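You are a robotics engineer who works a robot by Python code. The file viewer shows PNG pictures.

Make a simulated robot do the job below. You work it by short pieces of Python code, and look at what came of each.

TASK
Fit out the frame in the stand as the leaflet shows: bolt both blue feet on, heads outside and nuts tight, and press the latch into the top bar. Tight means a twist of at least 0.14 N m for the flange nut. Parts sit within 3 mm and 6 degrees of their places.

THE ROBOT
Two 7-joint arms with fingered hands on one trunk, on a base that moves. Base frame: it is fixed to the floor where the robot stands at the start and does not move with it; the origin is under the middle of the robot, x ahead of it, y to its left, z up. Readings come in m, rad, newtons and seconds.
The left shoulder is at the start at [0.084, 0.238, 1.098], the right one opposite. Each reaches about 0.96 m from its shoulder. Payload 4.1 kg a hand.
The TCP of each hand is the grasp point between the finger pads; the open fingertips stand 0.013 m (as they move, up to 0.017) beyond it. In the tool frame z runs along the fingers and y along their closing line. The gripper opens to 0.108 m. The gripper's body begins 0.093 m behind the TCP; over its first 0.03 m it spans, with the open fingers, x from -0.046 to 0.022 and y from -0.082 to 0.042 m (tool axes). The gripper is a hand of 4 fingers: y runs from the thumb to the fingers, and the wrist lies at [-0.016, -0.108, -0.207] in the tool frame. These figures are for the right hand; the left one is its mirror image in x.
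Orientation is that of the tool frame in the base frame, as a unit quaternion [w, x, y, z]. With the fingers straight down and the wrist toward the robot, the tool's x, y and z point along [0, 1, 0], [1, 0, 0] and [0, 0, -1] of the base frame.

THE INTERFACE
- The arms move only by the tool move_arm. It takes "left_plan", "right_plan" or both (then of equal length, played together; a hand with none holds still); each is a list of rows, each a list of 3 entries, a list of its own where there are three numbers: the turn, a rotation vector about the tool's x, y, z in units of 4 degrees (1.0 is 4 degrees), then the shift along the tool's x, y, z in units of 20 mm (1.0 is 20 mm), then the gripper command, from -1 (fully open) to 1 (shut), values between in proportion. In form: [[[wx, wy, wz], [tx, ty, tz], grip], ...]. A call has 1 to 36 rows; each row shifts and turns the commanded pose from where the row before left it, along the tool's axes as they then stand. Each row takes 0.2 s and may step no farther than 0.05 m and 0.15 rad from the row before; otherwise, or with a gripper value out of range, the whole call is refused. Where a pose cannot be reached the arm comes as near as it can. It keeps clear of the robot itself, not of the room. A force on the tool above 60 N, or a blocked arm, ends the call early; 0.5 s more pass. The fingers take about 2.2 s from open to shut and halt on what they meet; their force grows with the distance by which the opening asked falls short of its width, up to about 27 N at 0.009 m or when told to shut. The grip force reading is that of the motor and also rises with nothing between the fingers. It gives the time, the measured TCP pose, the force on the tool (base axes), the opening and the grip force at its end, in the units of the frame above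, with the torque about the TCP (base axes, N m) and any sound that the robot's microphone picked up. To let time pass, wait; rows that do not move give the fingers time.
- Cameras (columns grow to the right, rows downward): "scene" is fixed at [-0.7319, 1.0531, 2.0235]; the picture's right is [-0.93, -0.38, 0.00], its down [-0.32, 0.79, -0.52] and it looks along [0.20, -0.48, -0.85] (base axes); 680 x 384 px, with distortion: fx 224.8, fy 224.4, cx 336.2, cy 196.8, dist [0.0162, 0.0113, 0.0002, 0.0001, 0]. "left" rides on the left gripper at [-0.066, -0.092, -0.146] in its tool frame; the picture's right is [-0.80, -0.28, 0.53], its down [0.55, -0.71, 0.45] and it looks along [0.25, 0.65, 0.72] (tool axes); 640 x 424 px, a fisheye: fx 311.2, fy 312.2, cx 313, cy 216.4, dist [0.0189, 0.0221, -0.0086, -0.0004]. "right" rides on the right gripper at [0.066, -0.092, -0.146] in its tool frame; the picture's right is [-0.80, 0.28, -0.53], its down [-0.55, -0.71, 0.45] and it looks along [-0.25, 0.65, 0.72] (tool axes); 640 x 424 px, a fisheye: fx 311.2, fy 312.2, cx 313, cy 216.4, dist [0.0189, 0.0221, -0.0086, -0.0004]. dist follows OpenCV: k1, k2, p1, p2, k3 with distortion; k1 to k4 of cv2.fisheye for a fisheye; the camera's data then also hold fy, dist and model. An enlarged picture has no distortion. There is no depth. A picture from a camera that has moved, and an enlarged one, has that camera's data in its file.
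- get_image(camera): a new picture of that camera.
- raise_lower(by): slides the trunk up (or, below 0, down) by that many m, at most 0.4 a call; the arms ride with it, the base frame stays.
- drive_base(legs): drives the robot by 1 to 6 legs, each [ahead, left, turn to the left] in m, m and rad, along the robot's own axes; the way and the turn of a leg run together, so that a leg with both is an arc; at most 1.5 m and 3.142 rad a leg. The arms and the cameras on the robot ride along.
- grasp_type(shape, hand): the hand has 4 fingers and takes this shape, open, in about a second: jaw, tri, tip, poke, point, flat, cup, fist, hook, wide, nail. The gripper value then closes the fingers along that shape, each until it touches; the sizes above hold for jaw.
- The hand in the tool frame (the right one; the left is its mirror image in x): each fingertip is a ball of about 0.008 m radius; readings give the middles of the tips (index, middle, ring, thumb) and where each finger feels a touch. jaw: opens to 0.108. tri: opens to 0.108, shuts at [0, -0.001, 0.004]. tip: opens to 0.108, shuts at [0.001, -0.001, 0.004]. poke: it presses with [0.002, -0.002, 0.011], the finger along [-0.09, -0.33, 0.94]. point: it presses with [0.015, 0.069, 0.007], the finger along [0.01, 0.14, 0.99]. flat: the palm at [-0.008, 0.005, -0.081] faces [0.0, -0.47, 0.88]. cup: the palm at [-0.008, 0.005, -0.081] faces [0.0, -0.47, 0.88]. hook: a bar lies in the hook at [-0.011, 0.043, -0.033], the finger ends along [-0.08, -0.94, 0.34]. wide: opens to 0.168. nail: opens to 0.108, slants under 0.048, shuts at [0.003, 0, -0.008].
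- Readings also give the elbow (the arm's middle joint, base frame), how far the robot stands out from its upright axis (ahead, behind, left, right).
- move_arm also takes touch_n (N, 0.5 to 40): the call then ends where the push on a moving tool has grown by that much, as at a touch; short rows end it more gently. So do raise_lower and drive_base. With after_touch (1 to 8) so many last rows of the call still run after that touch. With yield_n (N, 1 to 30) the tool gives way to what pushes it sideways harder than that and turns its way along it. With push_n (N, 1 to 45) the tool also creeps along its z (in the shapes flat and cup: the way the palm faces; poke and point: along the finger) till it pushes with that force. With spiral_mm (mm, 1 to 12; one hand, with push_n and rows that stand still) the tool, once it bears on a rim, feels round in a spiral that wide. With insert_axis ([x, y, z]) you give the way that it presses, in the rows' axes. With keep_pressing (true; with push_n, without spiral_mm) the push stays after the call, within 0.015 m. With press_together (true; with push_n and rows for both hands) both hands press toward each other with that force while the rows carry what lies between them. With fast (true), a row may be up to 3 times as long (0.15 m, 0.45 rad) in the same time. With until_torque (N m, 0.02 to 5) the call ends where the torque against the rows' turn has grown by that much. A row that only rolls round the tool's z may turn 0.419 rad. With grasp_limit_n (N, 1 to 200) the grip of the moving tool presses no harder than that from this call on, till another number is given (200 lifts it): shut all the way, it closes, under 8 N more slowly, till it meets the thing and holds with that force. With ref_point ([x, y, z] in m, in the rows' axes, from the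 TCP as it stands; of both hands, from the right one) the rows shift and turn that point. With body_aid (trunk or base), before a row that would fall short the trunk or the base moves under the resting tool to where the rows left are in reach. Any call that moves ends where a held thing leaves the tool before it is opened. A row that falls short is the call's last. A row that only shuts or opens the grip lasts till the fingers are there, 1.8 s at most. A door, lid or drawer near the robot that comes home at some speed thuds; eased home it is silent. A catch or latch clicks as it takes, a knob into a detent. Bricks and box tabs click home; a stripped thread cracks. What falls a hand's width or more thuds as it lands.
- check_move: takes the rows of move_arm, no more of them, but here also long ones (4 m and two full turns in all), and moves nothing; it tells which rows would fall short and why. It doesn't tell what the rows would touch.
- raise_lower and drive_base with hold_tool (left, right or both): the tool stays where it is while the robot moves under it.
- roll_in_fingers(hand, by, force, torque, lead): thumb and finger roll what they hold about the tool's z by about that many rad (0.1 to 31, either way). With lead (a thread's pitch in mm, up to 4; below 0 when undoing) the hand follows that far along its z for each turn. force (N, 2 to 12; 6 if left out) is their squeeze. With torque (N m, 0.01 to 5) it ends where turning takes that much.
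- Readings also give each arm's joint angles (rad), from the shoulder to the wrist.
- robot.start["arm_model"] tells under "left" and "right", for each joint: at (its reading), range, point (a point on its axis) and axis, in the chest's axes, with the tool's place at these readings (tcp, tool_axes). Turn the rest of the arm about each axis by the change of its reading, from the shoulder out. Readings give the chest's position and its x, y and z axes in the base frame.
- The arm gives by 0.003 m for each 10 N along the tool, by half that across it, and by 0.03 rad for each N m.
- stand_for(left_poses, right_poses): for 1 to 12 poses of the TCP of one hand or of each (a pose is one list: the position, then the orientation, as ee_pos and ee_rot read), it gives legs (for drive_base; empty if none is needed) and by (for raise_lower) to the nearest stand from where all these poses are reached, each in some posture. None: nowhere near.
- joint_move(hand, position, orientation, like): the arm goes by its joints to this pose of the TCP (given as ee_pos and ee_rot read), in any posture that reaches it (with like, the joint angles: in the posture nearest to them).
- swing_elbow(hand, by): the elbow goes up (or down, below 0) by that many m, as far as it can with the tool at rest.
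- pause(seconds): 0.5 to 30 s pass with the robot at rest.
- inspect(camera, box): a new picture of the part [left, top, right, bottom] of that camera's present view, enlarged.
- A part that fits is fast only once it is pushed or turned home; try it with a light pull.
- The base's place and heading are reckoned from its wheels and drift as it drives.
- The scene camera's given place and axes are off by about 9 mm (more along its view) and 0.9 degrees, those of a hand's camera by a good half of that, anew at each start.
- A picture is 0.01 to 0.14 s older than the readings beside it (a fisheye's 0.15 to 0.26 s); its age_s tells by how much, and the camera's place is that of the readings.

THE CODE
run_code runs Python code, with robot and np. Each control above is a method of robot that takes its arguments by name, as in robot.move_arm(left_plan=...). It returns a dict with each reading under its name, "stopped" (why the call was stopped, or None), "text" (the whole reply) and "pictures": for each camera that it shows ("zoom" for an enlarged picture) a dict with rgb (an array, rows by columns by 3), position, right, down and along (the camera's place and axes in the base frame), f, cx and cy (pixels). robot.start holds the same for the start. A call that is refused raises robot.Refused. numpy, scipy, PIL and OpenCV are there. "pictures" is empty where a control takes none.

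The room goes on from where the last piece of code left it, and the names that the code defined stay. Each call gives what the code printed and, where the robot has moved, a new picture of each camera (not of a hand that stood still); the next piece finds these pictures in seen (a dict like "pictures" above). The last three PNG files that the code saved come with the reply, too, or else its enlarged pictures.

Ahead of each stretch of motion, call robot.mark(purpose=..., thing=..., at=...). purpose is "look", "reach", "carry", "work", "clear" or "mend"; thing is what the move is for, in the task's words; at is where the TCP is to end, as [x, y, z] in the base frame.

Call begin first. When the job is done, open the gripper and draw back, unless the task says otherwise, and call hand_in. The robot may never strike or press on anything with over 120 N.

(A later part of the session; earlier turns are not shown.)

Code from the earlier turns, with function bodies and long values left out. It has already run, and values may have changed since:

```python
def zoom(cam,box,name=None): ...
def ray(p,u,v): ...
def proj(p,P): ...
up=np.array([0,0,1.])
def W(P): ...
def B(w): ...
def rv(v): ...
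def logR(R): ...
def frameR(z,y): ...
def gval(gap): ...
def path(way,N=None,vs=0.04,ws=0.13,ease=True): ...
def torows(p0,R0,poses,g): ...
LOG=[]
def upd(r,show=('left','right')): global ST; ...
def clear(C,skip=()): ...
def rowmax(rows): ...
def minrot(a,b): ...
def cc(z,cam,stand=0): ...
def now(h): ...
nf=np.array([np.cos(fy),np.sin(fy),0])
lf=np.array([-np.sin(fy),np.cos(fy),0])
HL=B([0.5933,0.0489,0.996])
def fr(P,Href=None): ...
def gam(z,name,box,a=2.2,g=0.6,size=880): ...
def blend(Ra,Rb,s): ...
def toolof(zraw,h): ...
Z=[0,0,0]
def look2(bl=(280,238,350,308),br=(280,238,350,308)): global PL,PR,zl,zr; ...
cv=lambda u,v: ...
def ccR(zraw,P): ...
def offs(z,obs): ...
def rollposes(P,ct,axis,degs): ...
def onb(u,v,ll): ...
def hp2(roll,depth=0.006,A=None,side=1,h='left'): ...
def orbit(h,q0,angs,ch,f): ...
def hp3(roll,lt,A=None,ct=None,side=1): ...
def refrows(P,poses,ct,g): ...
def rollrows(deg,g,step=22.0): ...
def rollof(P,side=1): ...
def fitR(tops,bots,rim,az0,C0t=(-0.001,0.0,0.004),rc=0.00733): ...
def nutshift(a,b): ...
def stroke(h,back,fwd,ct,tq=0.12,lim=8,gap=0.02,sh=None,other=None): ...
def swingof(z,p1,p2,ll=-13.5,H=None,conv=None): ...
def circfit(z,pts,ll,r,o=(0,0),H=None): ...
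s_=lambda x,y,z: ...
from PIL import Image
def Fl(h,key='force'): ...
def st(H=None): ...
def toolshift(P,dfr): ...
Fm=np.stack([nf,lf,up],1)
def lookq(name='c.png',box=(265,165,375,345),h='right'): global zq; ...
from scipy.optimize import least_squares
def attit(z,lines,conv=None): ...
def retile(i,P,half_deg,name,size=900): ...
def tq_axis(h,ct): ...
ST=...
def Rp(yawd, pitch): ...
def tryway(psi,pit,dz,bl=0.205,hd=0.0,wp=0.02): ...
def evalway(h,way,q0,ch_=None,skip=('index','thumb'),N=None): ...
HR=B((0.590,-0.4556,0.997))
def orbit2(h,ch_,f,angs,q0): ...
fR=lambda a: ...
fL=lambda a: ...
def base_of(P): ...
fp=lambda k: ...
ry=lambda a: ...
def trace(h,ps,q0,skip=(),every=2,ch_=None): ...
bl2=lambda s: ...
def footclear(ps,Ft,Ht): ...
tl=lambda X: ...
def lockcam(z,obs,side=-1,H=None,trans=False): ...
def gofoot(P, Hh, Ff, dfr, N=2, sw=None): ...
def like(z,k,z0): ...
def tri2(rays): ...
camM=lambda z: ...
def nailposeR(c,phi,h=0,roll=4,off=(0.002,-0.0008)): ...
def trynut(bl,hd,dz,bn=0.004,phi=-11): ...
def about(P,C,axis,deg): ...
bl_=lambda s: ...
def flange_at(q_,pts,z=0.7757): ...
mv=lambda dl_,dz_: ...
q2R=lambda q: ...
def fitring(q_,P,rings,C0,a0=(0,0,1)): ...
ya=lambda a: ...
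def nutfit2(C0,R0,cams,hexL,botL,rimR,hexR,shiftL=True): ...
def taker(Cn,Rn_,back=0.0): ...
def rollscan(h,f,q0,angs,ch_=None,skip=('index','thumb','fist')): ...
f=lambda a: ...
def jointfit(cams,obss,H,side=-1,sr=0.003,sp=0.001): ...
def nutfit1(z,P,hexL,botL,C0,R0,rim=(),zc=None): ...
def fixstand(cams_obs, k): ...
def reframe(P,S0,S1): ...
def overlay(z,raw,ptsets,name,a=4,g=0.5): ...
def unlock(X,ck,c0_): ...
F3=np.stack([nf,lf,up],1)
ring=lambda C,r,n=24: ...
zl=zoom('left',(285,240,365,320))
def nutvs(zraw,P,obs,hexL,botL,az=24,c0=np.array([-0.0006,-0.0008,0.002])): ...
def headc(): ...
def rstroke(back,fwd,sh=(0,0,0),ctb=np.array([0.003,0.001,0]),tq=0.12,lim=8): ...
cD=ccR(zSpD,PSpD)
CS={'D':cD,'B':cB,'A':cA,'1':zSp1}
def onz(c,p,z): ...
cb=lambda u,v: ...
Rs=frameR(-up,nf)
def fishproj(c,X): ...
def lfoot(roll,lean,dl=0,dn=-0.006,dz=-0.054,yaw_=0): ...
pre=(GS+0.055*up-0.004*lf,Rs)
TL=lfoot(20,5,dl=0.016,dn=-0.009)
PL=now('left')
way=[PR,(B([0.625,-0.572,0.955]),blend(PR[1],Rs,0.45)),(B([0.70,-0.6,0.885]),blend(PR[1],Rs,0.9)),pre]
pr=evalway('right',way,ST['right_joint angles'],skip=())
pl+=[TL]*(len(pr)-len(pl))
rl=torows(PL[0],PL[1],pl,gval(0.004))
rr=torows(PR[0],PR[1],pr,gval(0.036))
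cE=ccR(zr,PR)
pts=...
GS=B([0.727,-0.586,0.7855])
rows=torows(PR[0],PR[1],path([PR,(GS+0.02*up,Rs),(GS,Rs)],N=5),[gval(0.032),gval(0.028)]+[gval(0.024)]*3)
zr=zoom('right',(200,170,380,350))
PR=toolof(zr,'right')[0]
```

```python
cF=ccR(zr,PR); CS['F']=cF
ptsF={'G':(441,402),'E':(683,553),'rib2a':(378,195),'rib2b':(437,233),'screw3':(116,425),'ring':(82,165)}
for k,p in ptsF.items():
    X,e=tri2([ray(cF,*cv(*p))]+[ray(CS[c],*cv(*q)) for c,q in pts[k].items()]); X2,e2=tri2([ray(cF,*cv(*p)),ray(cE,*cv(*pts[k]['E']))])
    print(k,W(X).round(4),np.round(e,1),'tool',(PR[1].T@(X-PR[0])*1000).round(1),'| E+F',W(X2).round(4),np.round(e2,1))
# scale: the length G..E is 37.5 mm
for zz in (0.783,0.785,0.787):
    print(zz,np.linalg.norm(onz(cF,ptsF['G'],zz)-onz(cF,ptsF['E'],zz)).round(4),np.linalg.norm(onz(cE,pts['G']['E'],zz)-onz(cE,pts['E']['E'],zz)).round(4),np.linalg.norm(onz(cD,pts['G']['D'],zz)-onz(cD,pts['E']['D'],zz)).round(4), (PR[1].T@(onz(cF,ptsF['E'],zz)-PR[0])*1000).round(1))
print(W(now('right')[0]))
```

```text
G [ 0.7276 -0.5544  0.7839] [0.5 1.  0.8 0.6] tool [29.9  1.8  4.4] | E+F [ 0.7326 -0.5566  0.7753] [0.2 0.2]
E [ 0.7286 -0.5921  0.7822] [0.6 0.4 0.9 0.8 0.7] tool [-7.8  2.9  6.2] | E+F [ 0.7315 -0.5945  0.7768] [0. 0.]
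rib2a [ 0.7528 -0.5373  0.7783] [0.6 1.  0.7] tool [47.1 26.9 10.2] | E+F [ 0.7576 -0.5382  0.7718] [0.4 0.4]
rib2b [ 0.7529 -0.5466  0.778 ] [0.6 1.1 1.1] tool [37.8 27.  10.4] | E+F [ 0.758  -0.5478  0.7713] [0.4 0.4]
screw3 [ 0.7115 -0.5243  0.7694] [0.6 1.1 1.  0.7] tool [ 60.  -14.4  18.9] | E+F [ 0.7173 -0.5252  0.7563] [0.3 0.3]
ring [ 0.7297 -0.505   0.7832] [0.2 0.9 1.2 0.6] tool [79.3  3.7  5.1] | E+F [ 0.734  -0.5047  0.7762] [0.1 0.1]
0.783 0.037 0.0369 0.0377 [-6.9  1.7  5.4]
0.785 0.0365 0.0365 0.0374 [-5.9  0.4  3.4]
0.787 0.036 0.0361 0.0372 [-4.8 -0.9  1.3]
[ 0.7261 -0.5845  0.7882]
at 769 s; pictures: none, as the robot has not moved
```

```python
r=upd(robot.move_arm(right_plan=[[Z,s_(-1.0,1.2,3.4),gval(0.022)],[Z,Z,gval(0.022)],[Z,Z,1.0],[Z,Z,1.0]],grasp_limit_n=9),show=('right',)); print(LOG[-1]['right_fingertips'])
zr=zoom('right',(200,170,380,350)); PR=toolof(zr,'right')[0]; gam(zr,'b.png',[0,0,640,640],a=1.4,g=0.8,size=960); print(W(PR[0]))
```

```text
t 770.7 stopped: None
right W [ 0.7225 -0.5576  0.7841] F(W) [ 0.1919 -0.4617  0.3   ] T(W) [-0.0122 -0.0072 -0.02  ] gap 0.0087 gf 9.0 elbowW [ 0.39   -0.8201  1.0881] q [1.208, 1.028, -1.52, 1.808, 0.703, -0.963, 1.412]
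  > right_touch: [[0.0098, 0.0061, 0.0039], [-0.0089, 0.0064, 0.0036], -, [-0.0002, -0.0077, 0.0025]]
  > right joints allow a turn about the tool's z of: [2.269, -0.698]
[[0.0101, 0.0116, 0.0054], [-0.0086, 0.0119, 0.004], [-0.0273, -0.0081, -0.0628], [0.0001, -0.0131, 0.0032]]
[ 0.7288 -0.5854  0.7843]
at 771 s; pictures: scene, right, b.png
```

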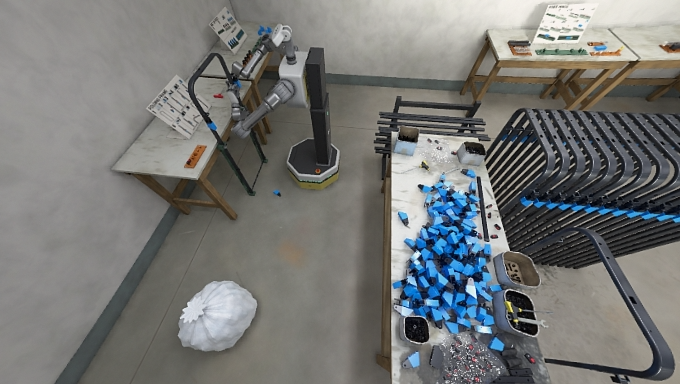

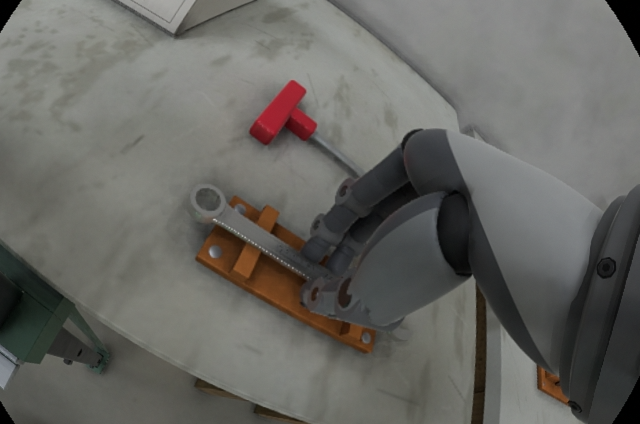

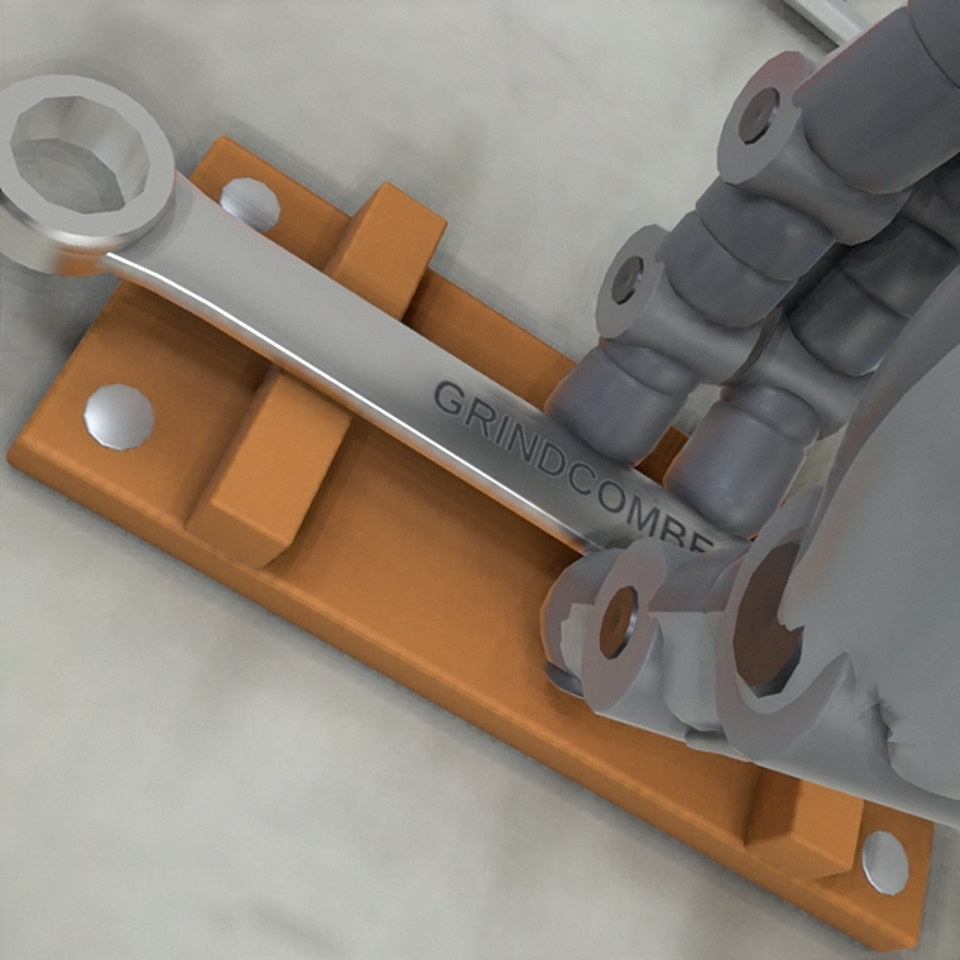

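```python
zGrip=zr; PGrip=PR
def hexfit(ck,hexE,H,side,botE=(),dl=0.0195,az0=0,show=True,tilt0=0):
    """the nut on its bolt: middle of the hex end, axis toward the flange, and the corners' angle (0 = +n, + = up)"""
    ax=side*lf
    def mk(x):
        Rt=rv(x[3]*nf+x[4]*up); C=H+F3@x[:3]
        return C,Rt@ax,[Rt@(np.cos(x[5]+k*np.pi/3)*nf+np.sin(x[5]+k*np.pi/3)*up) for k in range(6)]
    best=None
    for a0 in np.radians([0,20,40]):
        x=np.array([0,-side*dl,-0.001,np.radians(tilt0),0,a0])
        for it in range(3):
            C,a,cs=mk(x); sh=np.mean(hexE,0)-((proj(ck,[C])+0.5)*1.5-0.5)[0] if len(hexE)==6 else 0
            idx=[[int(np.argmin(np.linalg.norm((proj(ck,[C+0.00742*c+h*a for c in cs])+0.5)*1.5-0.5+sh-np.array(p),axis=1))) for p in ps_] for ps_,h in ((hexE,0),(botE,0.0053))]
            def f(x):
                C,a,cs=mk(x); r=[]
                for (ps_,h),ii in zip(((hexE,0),(botE,0.0053)),idx):
                    for p,i in zip(ps_,ii):
                        o,d=ray(ck,*cv(*p)); Y=C+0.00742*cs[i]+h*a-o; r+=list((Y-d*(Y@d))/0.00015)
                return np.r_[r,(x[1]+side*dl)/0.0005,x[0]/0.0015,(x[2]+0.001)/0.0015,(x[3]-np.radians(tilt0))/0.08,x[4]/0.05]
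            s=least_squares(f,x,x_scale=1e-3,loss='soft_l1'); x=s.x
        if best is None or s.cost<best[0]: best=(s.cost,x,np.abs(s.fun).max())
    x=best[1]; C,a,cs=mk(x); az=(np.degrees(x[5])+30)%60-30
    if show: print('hex end',(x[:3]*1000).round(1),'tilt about n %.1f, about up %.1f, corner at %.1f'%(np.degrees(x[3]),np.degrees(x[4]),az),'res',best[2].round(1))
    return C,a,az
cL0=cc(zl,'left',8); cLk=lockcam(cL0,{'b':(415,99),'bb':(411,177),'ab':(556,343),'kfi':(497,308),'db':(194,258),'stfi':(182,138)})
Cx,ax_,az=hexfit(cLk,[(332,421),(396,421),(406,487),(349,545),(288,542),(285,478)],HR,-1,botE=[(437,455),(442,517)])
attit(cLk,[(2,(527,740),(536,955)),(0,(415,773),(527,740)),(1,(527,740),(670,868))])
```

```text
res [0.16 0.27 0.22 0.34 0.47 0.29] rot [ 0.03  0.01 -0.14] shift [-0.5  1.  -0.3]
hex end [ 0.1 19.5 -2.1] tilt about n 0.5, about up -2.3, corner at 22.4 res 3.3
swing(+ to leg) -2.2  tilt about n -1.4  yaw 0.1 res [ 0. -0.  0.]
at 771 s; pictures: none, as the robot has not moved
```

```python
Jt=np.array([-0.0695,0.0,0.0025]); JA=16.0
def sppose(C,e,back=0.0,axis=None,side=-1):
    """C: the middle of the hexagon; e: the handle's rise; back: along the jaw"""
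    R=frameR(lf,np.cos(np.radians(e))*up+np.sin(np.radians(e))*nf)
    if axis is not None: R=minrot(lf,axis*np.sign(axis@lf))@R
    jd=R@np.array([-np.cos(np.radians(JA)),np.sin(np.radians(JA)),0]); return C-back*jd-R@Jt,R
def spclear(ps):
    best=(9,)
    for i,(p,R) in enumerate(ps):
        c=clear({'sp':(p+R@np.array([-0.066,0,0.0025]),p+R@np.array([0.08,0,0.0025]),0.014)})
        if c[0]<best[0]: best=c+(i,)
    return best
NC=HR+0.017*lf-0.0015*up
TS=sppose(NC,0,0.03); print(W(TS[0]))
up1=(PR[0]+0.03*up,PR[1])
way=[up1,(B([0.70,-0.60,0.86]),blend(PR[1],TS[1],0.12)),(B([0.56,-0.60,0.93]),blend(PR[1],TS[1],0.6)),(B([0.475,-0.53,0.98]),blend(PR[1],TS[1],0.92)),(B([0.475,-0.46,0.986]),TS[1]),TS]
pr=evalway('right',way,ST['right_joint angles'],skip=()); print(spclear(pr))
trace('right',pr,ST['right_joint angles'])
rows=torows(PR[0],PR[1],[up1]+pr,1.0); print(len(rows),rowmax(rows)); print(robot.check_move(right_plan=rows)['text'])
```

```text
[ 0.4918 -0.4404  0.9872]
right 20 err 0.000 margin 0.43 [ 0.71  1.39 -1.07  2.08  0.26 -0.3   1.47] clear (np.float64(0.032), 'cam', 'headR') 0 qend [ 0.33  0.75 -0.66  1.87  0.02  0.93  1.07] elbow [ 0.23 -0.83  0.84]
(np.float64(-0.005), 'sp', 'footR', 19)
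0 [ 0.72 -0.59  0.83] [ 1.22  1.1  -1.47  1.88  0.74 -0.94  1.37] e0.000 elb [ 0.37 -0.86  1.1 ] wr [ 0.61 -0.62  1.03] 0.032 cam headR
2 [ 0.69 -0.6   0.86] [ 1.08  1.27 -1.36  2.01  0.6  -0.71  1.37] e0.000 elb [ 0.32 -0.9   1.1 ] wr [ 0.56 -0.67  1.04] 0.077 cam headR
4 [ 0.66 -0.6   0.88] [ 0.86  1.37 -1.2   2.08  0.38 -0.44  1.43] e0.000 elb [ 0.27 -0.93  1.08] wr [ 0.52 -0.71  1.03] 0.122 thumb table
6 [ 0.63 -0.6   0.9 ] [ 0.54  1.38 -0.92  2.07  0.15 -0.16  1.49] e0.000 elb [ 0.21 -0.95  1.05] wr [ 0.48 -0.75  1.  ] 0.123 index footR
8 [ 0.59 -0.6   0.91] [ 0.26  1.31 -0.63  2.04  0.06  0.11  1.44] e0.000 elb [ 0.17 -0.95  1.  ] wr [ 0.46 -0.78  0.98] 0.125 index footR
10 [ 0.56 -0.6   0.93] [ 0.12  1.22 -0.49  2.01  0.06  0.38  1.34] e0.000 elb [ 0.14 -0.95  0.96] wr [ 0.45 -0.8   0.95] 0.122 index headR
12 [ 0.53 -0.58  0.95] [ 0.09  1.12 -0.45  1.99  0.06  0.59  1.26] e0.000 elb [ 0.14 -0.93  0.93] wr [ 0.45 -0.79  0.93] 0.112 index headR
14 [ 0.5  -0.55  0.97] [ 0.11  1.02 -0.47  1.97  0.06  0.78  1.19] e0.000 elb [ 0.14 -0.91  0.9 ] wr [ 0.45 -0.77  0.91] 0.107 index footR
16 [ 0.48 -0.51  0.98] [ 0.17  0.91 -0.53  1.95  0.04  0.92  1.13] e0.000 elb [ 0.17 -0.88  0.87] wr [ 0.47 -0.73  0.89] 0.097 fist footR
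18 [ 0.48 -0.46  0.99] [ 0.29  0.78 -0.63  1.89  0.02  0.95  1.07] e0.000 elb [ 0.21 -0.84  0.84] wr [ 0.5  -0.66  0.88] 0.052 fist footR
19 [ 0.49 -0.44  0.99] [ 0.33  0.75 -0.66  1.87  0.02  0.93  1.07] e0.000 elb [ 0.23 -0.83  0.84] wr [ 0.51 -0.65  0.88] 0.035 fist footR
21 (np.float64(0.11925250717736591), np.float64(0.03000000000000002))
every row is in reach
right fingertips at the last pose, as now bent (base frame): [[0.56, -0.286, 0.999], [0.578, -0.282, 0.999], [0.614, -0.342, 0.979], [0.57, -0.285, 0.974]]
at 771 s; pictures: scene
```

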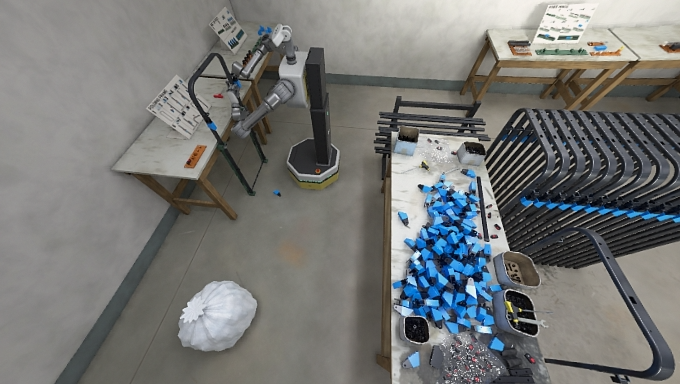

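```python
robot.mark(purpose='carry',thing='spanner',at=base_of(TS[0]))
r=upd(robot.move_arm(right_plan=[[Z,s_(0,0,-4),1.0],[Z,s_(0,0,-8),1.0],[Z,s_(0,0,-8),1.0]]),show=('right',)); print(LOG[-1]['right_fingertips'])
zr=zoom('right',(200,170,380,350)); PR=toolof(zr,'right')[0]; gam(zr,'b.png',[0,0,640,640],a=1.4,g=0.8,size=960); print(W(PR[0]))
```

```text
t 771.7 stopped: None
right W [ 0.7215 -0.5574  0.8039] F(W) [-0.0285 -0.9215 -1.1   ] T(W) [-0.0023  0.0315 -0.01  ] gap 0.0085 gf 8.8 elbowW [ 0.3893 -0.8251  1.0952] q [1.234, 1.047, -1.506, 1.831, 0.742, -0.984, 1.395]
  > right_touch: [[0.0104, 0.0057, 0.0034], [-0.0101, 0.0066, 0.0045], -, [-0.0001, -0.0074, 0.0034]]
  > right joints allow a turn about the tool's z of: [2.269, -0.698]
[[0.0101, 0.0116, 0.0054], [-0.0099, 0.0115, 0.0039], [-0.0273, -0.0053, -0.071], [0.0001, -0.0131, 0.0032]]
[ 0.7272 -0.5849  0.8033]
at 772 s; pictures: scene, right, b.png
```

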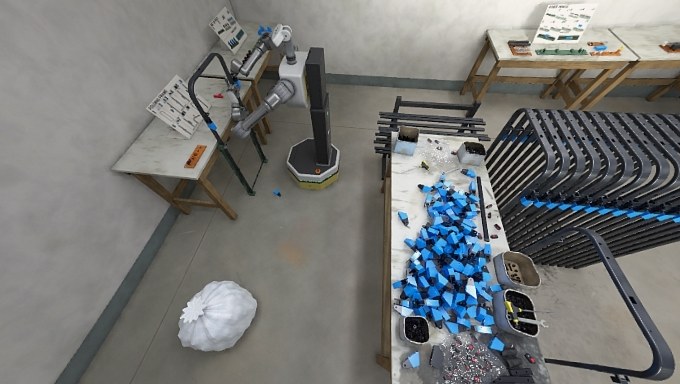

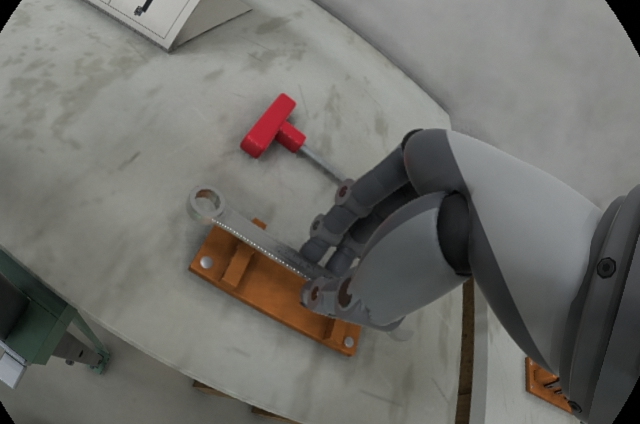

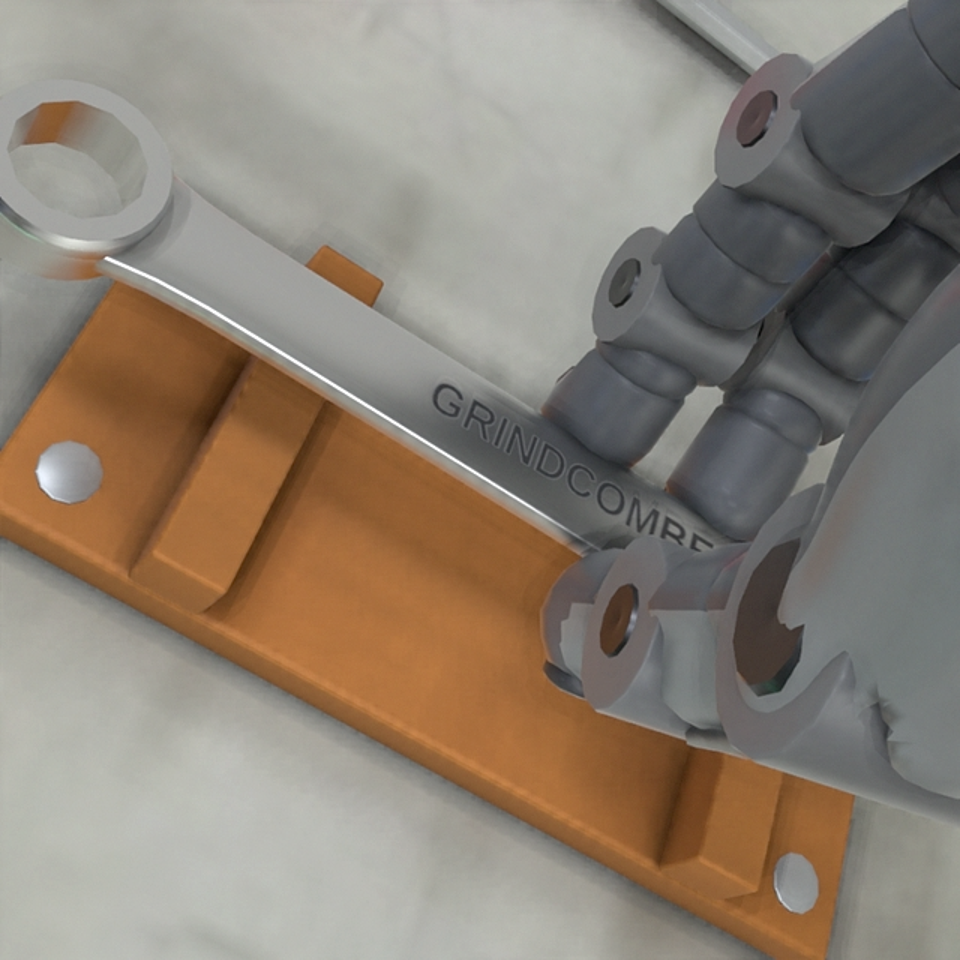

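```python
TS=sppose(NC,0,0.032)
way=[PR,(B([0.705,-0.60,0.85]),blend(PR[1],TS[1],0.1)),(B([0.56,-0.60,0.93]),blend(PR[1],TS[1],0.6)),(B([0.475,-0.53,0.98]),blend(PR[1],TS[1],0.92)),(B([0.473,-0.455,0.985]),TS[1]),TS]
pr=evalway('right',way,ST['right_joint angles'],skip=(),N=24); print(spclear(pr[:-1]))
r=upd(robot.move_arm(right_plan=torows(PR[0],PR[1],pr,1.0)),show=('right',))
if not r['stopped']:
    robot.mark(purpose='work',thing='blue foot',at=base_of(lfoot(20,5,dn=-0.009)[0]))
    r=upd(robot.move_arm(left_plan=[[Z,s_(0.5,0,4),gval(0.004)]]*3+[[Z,Z,gval(0.004)]]*4,push_n=15,keep_pressing=True),show=())
st(HR)
look2((275,160,405,290),(240,190,440,390))
```

```text
right 24 err 0.000 margin 0.43 [ 0.71  1.38 -1.07  2.08  0.28 -0.32  1.45] clear (np.float64(0.032), 'cam', 'headR') 0 qend [ 0.33  0.76 -0.67  1.88  0.03  0.93  1.05] elbow [ 0.23 -0.83  0.84]
(np.float64(0.005), 'sp', 'footR', 22)
t 777.1 stopped: None
right W [ 0.4819 -0.4212  0.9878] F(W) [ 0.0988  0.3876 -0.4   ] T(W) [-0.0291  0.0074  0.    ] gap 0.009 gf 9.3 elbowW [ 0.2167 -0.8106  0.8287] q [0.305, 0.717, -0.613, 1.876, -0.044, 0.918, 1.122]
  > right_touch: [[0.0089, 0.0058, 0.0039], [-0.01, 0.0059, 0.0045], -, [-0.0003, -0.0078, 0.0041]]
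  > right joints allow a turn about the tool's z of: [2.094, -5.061]
t 779.0 stopped: None
  > left_touch: [[-0.0045, 0.0063, 0.0095], -, -, -]
  > right_touch: [[0.0091, 0.0064, 0.0046], [-0.0098, 0.0062, 0.0037], -, [-0.0002, -0.0075, 0.0033]]
  > left joints allow a turn about the tool's z of: [6.283, -4.189]
left [ -8.2  20.6 -53.5] gap 0.006 gf 6.9 F [ 0.32 15.69  2.5 ] T [-0.16 -0.03 -0.06] touch [[-0.0045, 0.0063, 0.0095], None, None, None]
right [-97.8  16.6  -8.3] gap 0.0096 gf 9.0 F [ 0.4  0.3 -0.5] T [-0.02  0.01  0.01] touch [[0.0091, 0.0064, 0.0046], [-0.0098, 0.0062, 0.0037], None, [-0.0002, -0.0075, 0.0033]]
at 780 s; pictures: scene, right, left, a.png, b.png
```

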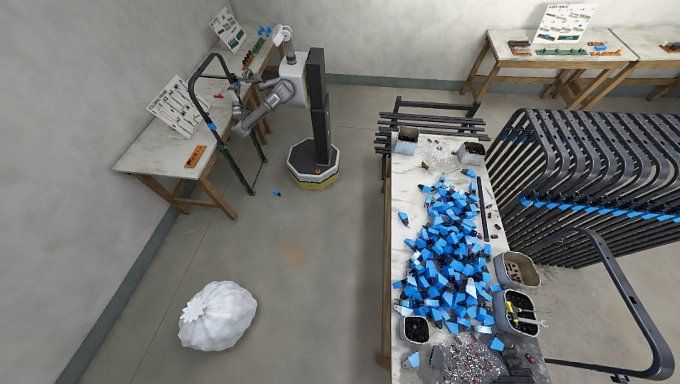

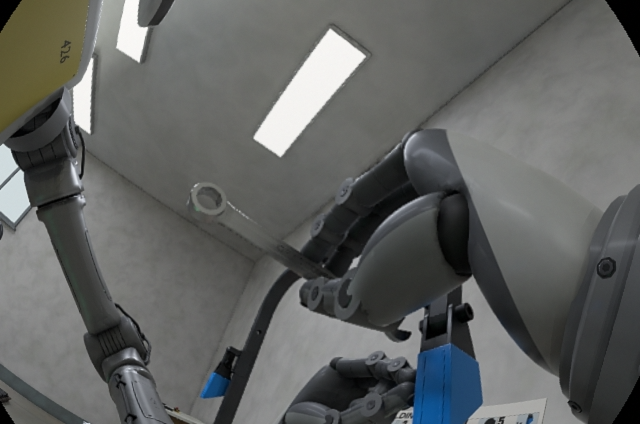

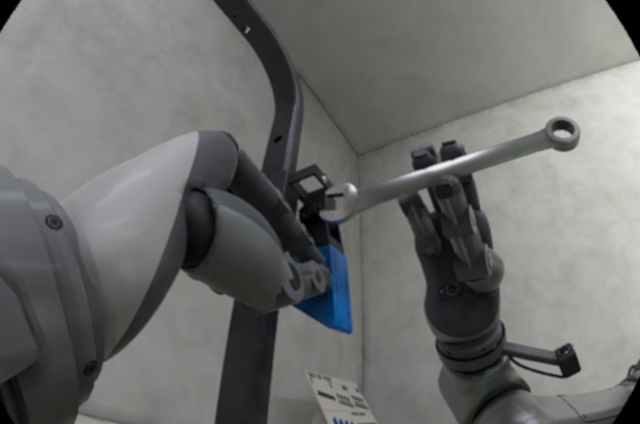

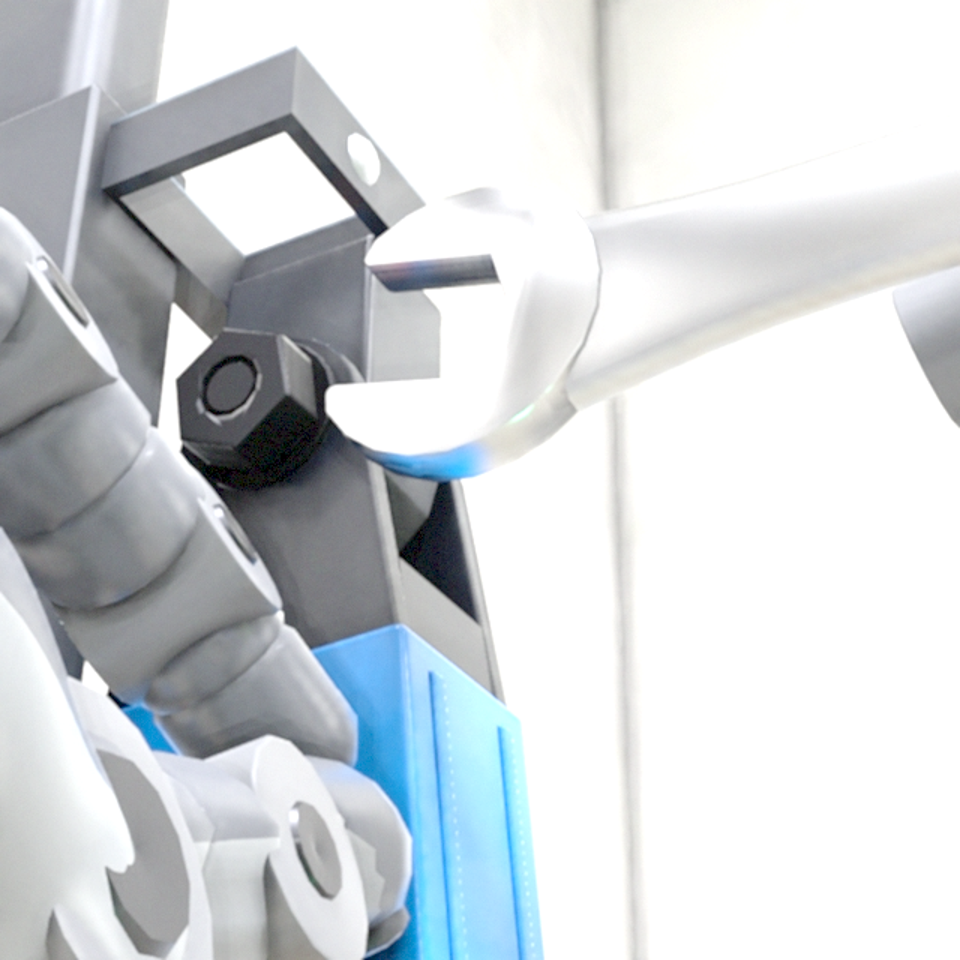

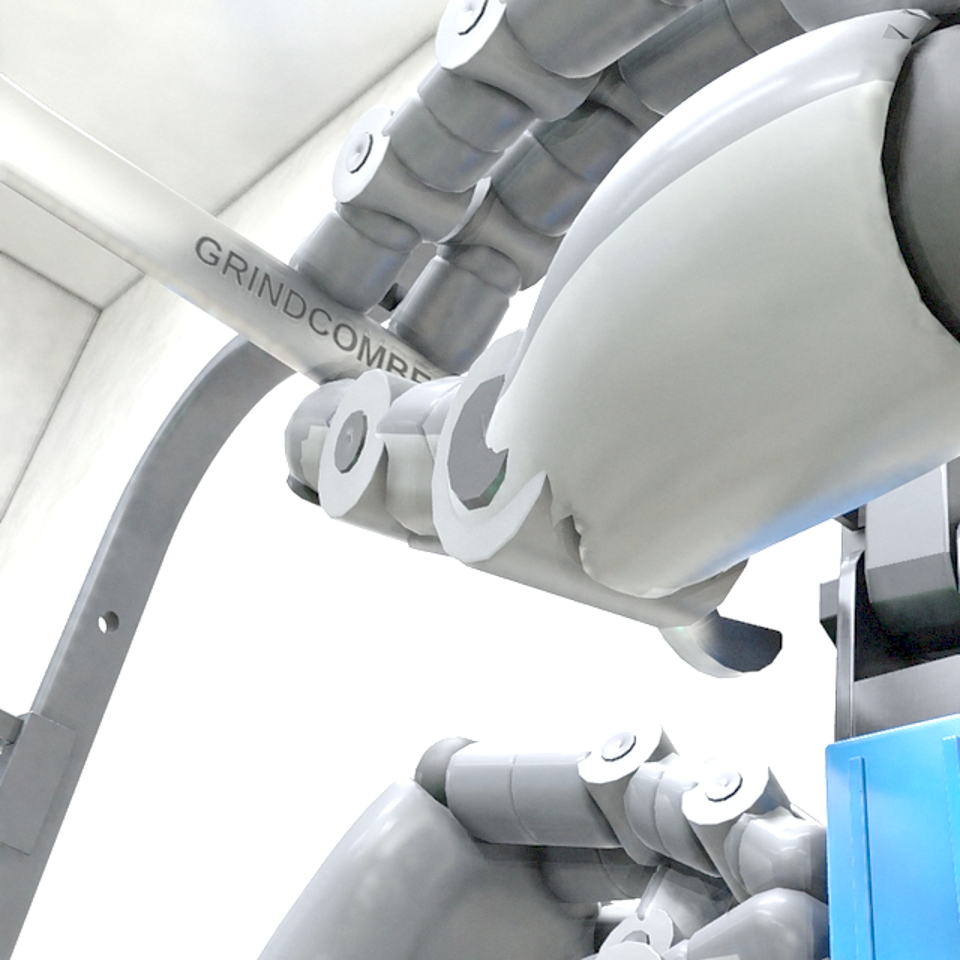

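```python
gam(zl,'a.png',[80,80,440,440],a=1.15,g=0.6,size=960)
zr2=zoom('right',(375,290,485,400)); gam(zr2,'b.png',[0,0,640,640],a=1.8,g=0.6,size=960)
zl3=zoom('left',(290,100,600,330)); Image.fromarray(zl3['rgb']).resize((960,960)).save('c.png')
```

```text
at 783 s; pictures: a.png, b.png, c.png
```

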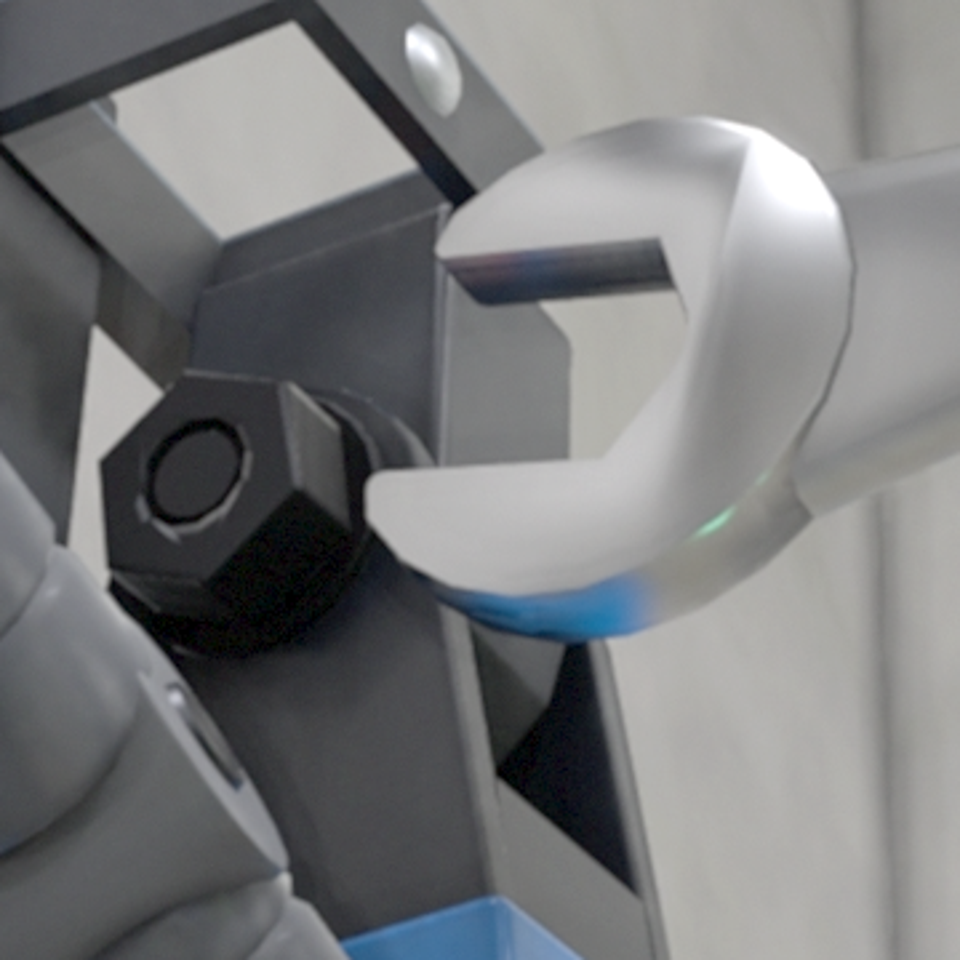

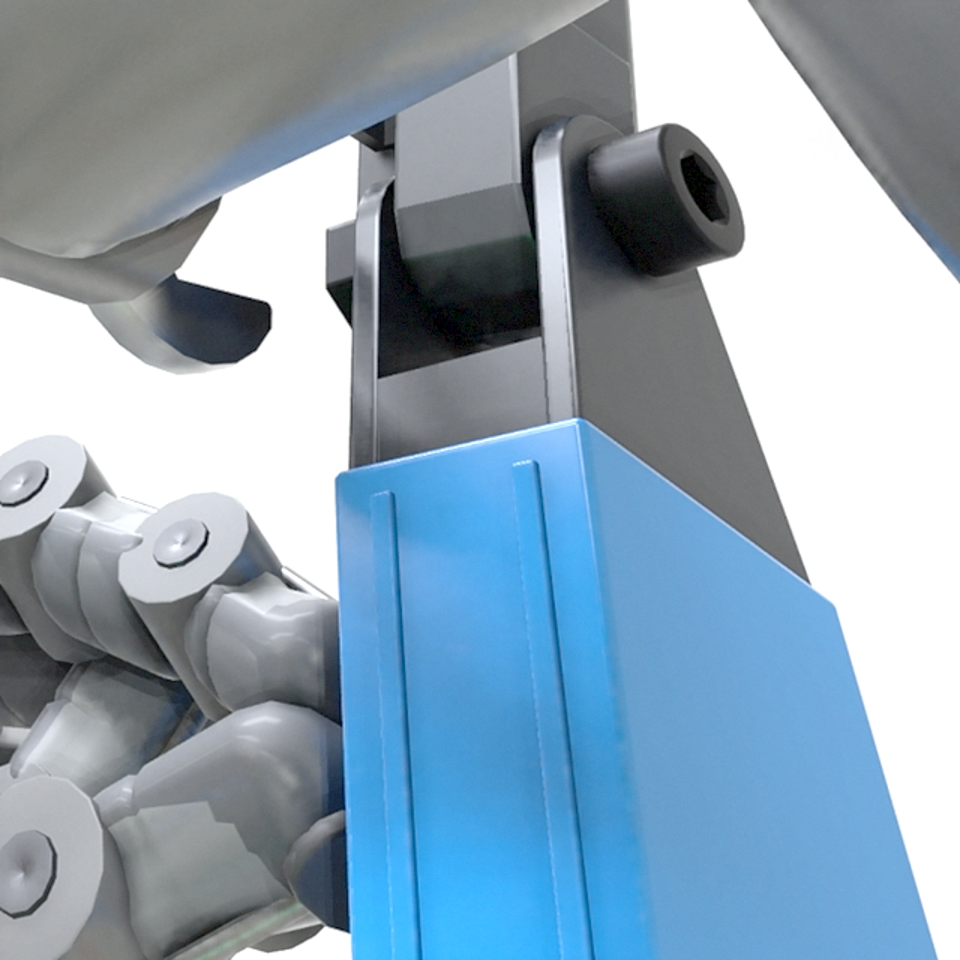

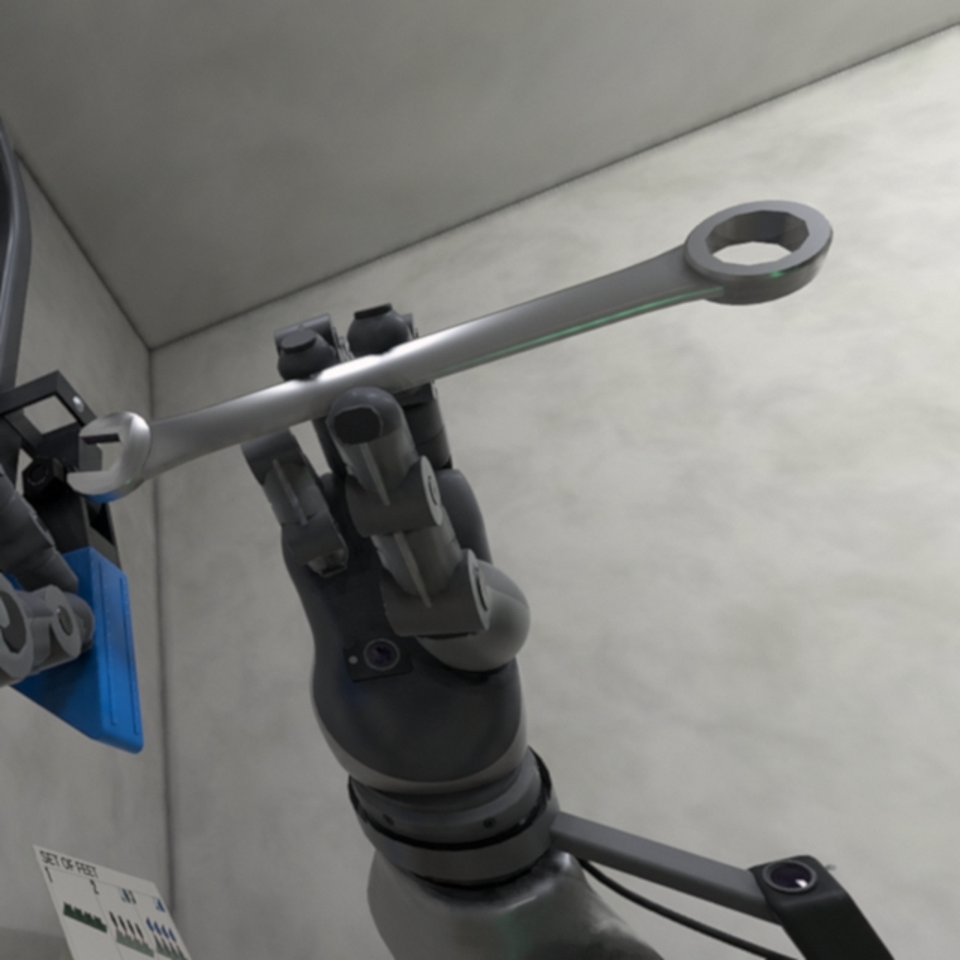

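```python
k1=lambda u,v:((80+u*360/960)*1.5,(80+v*360/960)*1.5)
cL0=cc(zl,'left',8); cLk=lockcam(cL0,{'b':(296,48),'bb':(292,116),'db':(103,189),'stfi':(93,86),'kfi':k1(444,206)})
Cx,ax_,az=hexfit(cLk,[k1(*p) for p in [(184,372),(280,380),(296,486),(206,586),(110,575),(99,463)]],HR,-1,botE=[k1(341,428),k1(350,533)],tilt0=-4)
cR2=ccR(zr2,PR); c3=like(cc(zl3,'left',8),cLk,cL0)
for nm,a,b in (('blue in',k1(493,897),(336,474)),('blue out',(519,714),(580,418)),('nut1',k1(280,380),(326,229)),('nut2',k1(296,486),(327,287)),('tipB',k1(372,473),(268,304))):
    X,e=tri2([ray(cLk,*cv(*a)),ray(cR2,*cv(*b))]); print(nm,fr(X,HR),e)
attit(cR2,[(2,(580,418),(648,950)),(2,(336,474),(354,950)),(0,(580,418),(833,603)),(1,(336,474),(580,418))])
ca,sa=np.cos(np.radians(JA)),np.sin(np.radians(JA))
def spm(u,v,w): return np.array([-ca*u+sa*v,sa*u+ca*v,w])*1e-3   # jaw axes -> tool axes, from the seat
def spfit(obs,P,J0,sp=0.002,sr=0.06):
    def f(x):
        R=P[1]@rv(x[3:]); C=P[0]+P[1]@(J0+x[:3]); r=[]
        for c,p,m in obs:
            o,d=ray(c,*cv(*p)); Y=C+R@m-o; r+=list((Y-d*(Y@d))/0.0003)
        return np.r_[r,x[:3]/sp,x[3:]/sr]
    s=least_squares(f,np.zeros(6),x_scale=1e-3,loss='soft_l1'); x=s.x; R=P[1]@rv(x[3:]); C=P[0]+P[1]@(J0+x[:3]); jd=R@spm(1000,0,0)
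    print('res',np.round(np.linalg.norm(s.fun[:-6].reshape(-1,3),axis=1)*0.3,2),'seat in tool',((J0+x[:3])*1000).round(1),'rot',np.degrees(x[3:]).round(1),'| seat',fr(C,HR if C@lf<-0.2 else HL),'jaw angle %.1f'%np.degrees(np.arctan2(jd[2],jd@nf)),'normal',W(R[:,2]).round(3))
    return C,R
obs=[(cLk,k1(440,259),spm(10.2,7,3)),(cLk,k1(658,238),spm(-3.75,6.65,3)),(cLk,k1(608,457),spm(-3.75,-6.65,3)),(cLk,k1(372,473),spm(10.2,-7,3)),(cLk,k1(481,305),spm(10.2,7,-3)),(cLk,k1(675,288),spm(-3.75,6.65,-3)),(c3,(757,237),np.array([0.149,0,0.0045])),(cR2,(268,304),spm(10.2,-7,-3))]
Cs,Rsp=spfit(obs,PR,Jt); Cs,Rsp=spfit(obs[:-1],PR,Jt); print(fr(PR[0],HR))
```

```text
res [0.17 0.4  0.47 0.48 0.35] rot [-0.1  -0.13 -0.18] shift [-1.1  1.3  1.4]
hex end [-0.1 19.6 -3. ] tilt about n -6.8, about up -0.9, corner at 24.3 res 2.7
blue in [-14.7   9.5 -29.2] [np.float64(0.21), np.float64(0.21)]
blue out [-14.2 -16.5 -25.9] [np.float64(0.1), np.float64(0.1)]
nut1 [-5.8 20.   1.9] [np.float64(0.15), np.float64(0.15)]
nut2 [-6.6 18.9 -5.3] [np.float64(0.09), np.float64(0.09)]
tipB [-13.   21.5  -9.1] [np.float64(0.47), np.float64(0.47)]
swing(+ to leg) -2.6  tilt about n -7.0  yaw 2.1 res [ 0.41 -0.42 -0.06 -0.08]
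res [0.68 0.14 0.35 0.1  0.33 1.7  0.09 0.21] seat in tool [-70.7   0.9   6.1] rot [ 5.   1.  -0.4] | seat [-27.1  21.9  -7.5] jaw angle 16.0 normal [-0.008  0.996 -0.09 ]
res [0.68 0.1  0.28 0.11 0.21 1.72 0.07] seat in tool [-70.3   0.2   6.8] rot [4.5 1.6 0.1] | seat [-27.5  22.6  -8.3] jaw angle 15.5 normal [-0.019  0.997 -0.081]
[-97.8  16.   -8. ]
at 783 s; pictures: none, as the robot has not moved
```

```python
Cs,Rsp=spfit([o for i,o in enumerate(obs) if i!=5],PR,Jt)
def sp_target(Cx,ax,az,back,off=0.0016):
    """wanted pose of the spanner's own frame; ax points from the hex end to the flange"""
    nrm=ax*np.sign(ax@lf); jd=minrot(lf,nrm)@(np.cos(np.radians(az))*nf+np.sin(np.radians(az))*up)
    v=np.cross(jd,nrm); v*=np.sign(v@up)
    xh=-ca*jd+sa*v; R=np.stack([xh,np.cross(nrm,xh),nrm],1); return Cx+off*ax-back*jd,R
def carry_to(P,S,T):
    D=T[1]@S[1].T; return T[0]+D@(P[0]-S[0]),D@P[1]
T=sp_target(Cx,ax_,az,0.017); TR=carry_to(PR,(Cs,Rsp),T); print(fr(T[0],HR),fr(TR[0],HR),np.degrees(logR(PR[1].T@TR[1])).round(1))
T0=carry_to(PR,(Cs,Rsp),sp_target(Cx,ax_,az,0.024))
robot.mark(purpose='carry',thing='spanner',at=base_of(TR[0]))
r=upd(robot.move_arm(right_plan=torows(PR[0],PR[1],path([PR,T0],N=3)+path([T0,TR],N=2)+[TR],1.0)),show=()); st(HR)
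zl=zoom('left',(275,160,365,250)); PL=toolof(zl,'left')[0]; gam(zl,'a.png',[0,0,640,640],a=1.3,g=0.55,size=960)
zr2=zoom('right',(365,290,475,400)); PR=toolof(zr2,'right')[0]; gam(zr2,'b.png',[0,0,640,640],a=1.8,g=0.6,size=960)
```

```text
res [0.51 0.04 0.29 0.16 0.52 0.07 0.24] seat in tool [-70.7   0.9   5.9] rot [ 4.1  1.  -0.4] | seat [-27.1  21.8  -7.6] jaw angle 16.0 normal [-0.008  0.997 -0.075]
[-15.7  17.5  -9.8] [-85.6  12.6 -20.1] [ 2.5 -1.  -8.3]
t 785.9 stopped: None
  > left_touch: [[-0.0042, 0.0058, 0.0101], -, -, [-0.0038, -0.0064, 0.0095]]
  > right_touch: [[0.0087, 0.0056, 0.0051], [-0.0096, 0.0068, 0.0037], -, [0.0, -0.0075, 0.0029]]
  > right joints allow a turn about the tool's z of: [2.793, -4.712]
left [ -7.3  20.4 -52.1] gap 0.0059 gf 4.7 F [-0.71 15.35  0.  ] T [-0.06 -0.02 -0.05] touch [[-0.0042, 0.0058, 0.0101], None, None, [-0.0038, -0.0064, 0.0095]]
right [-86.5  10.3 -20.6] gap 0.0097 gf 9.0 F [ 0.08  0.29 -1.1 ] T [-0.02  0.01 -0.01] touch [[0.0087, 0.0056, 0.0051], [-0.0096, 0.0068, 0.0037], None, [0.0, -0.0075, 0.0029]]
at 787 s; pictures: scene, right, a.png, b.png
```

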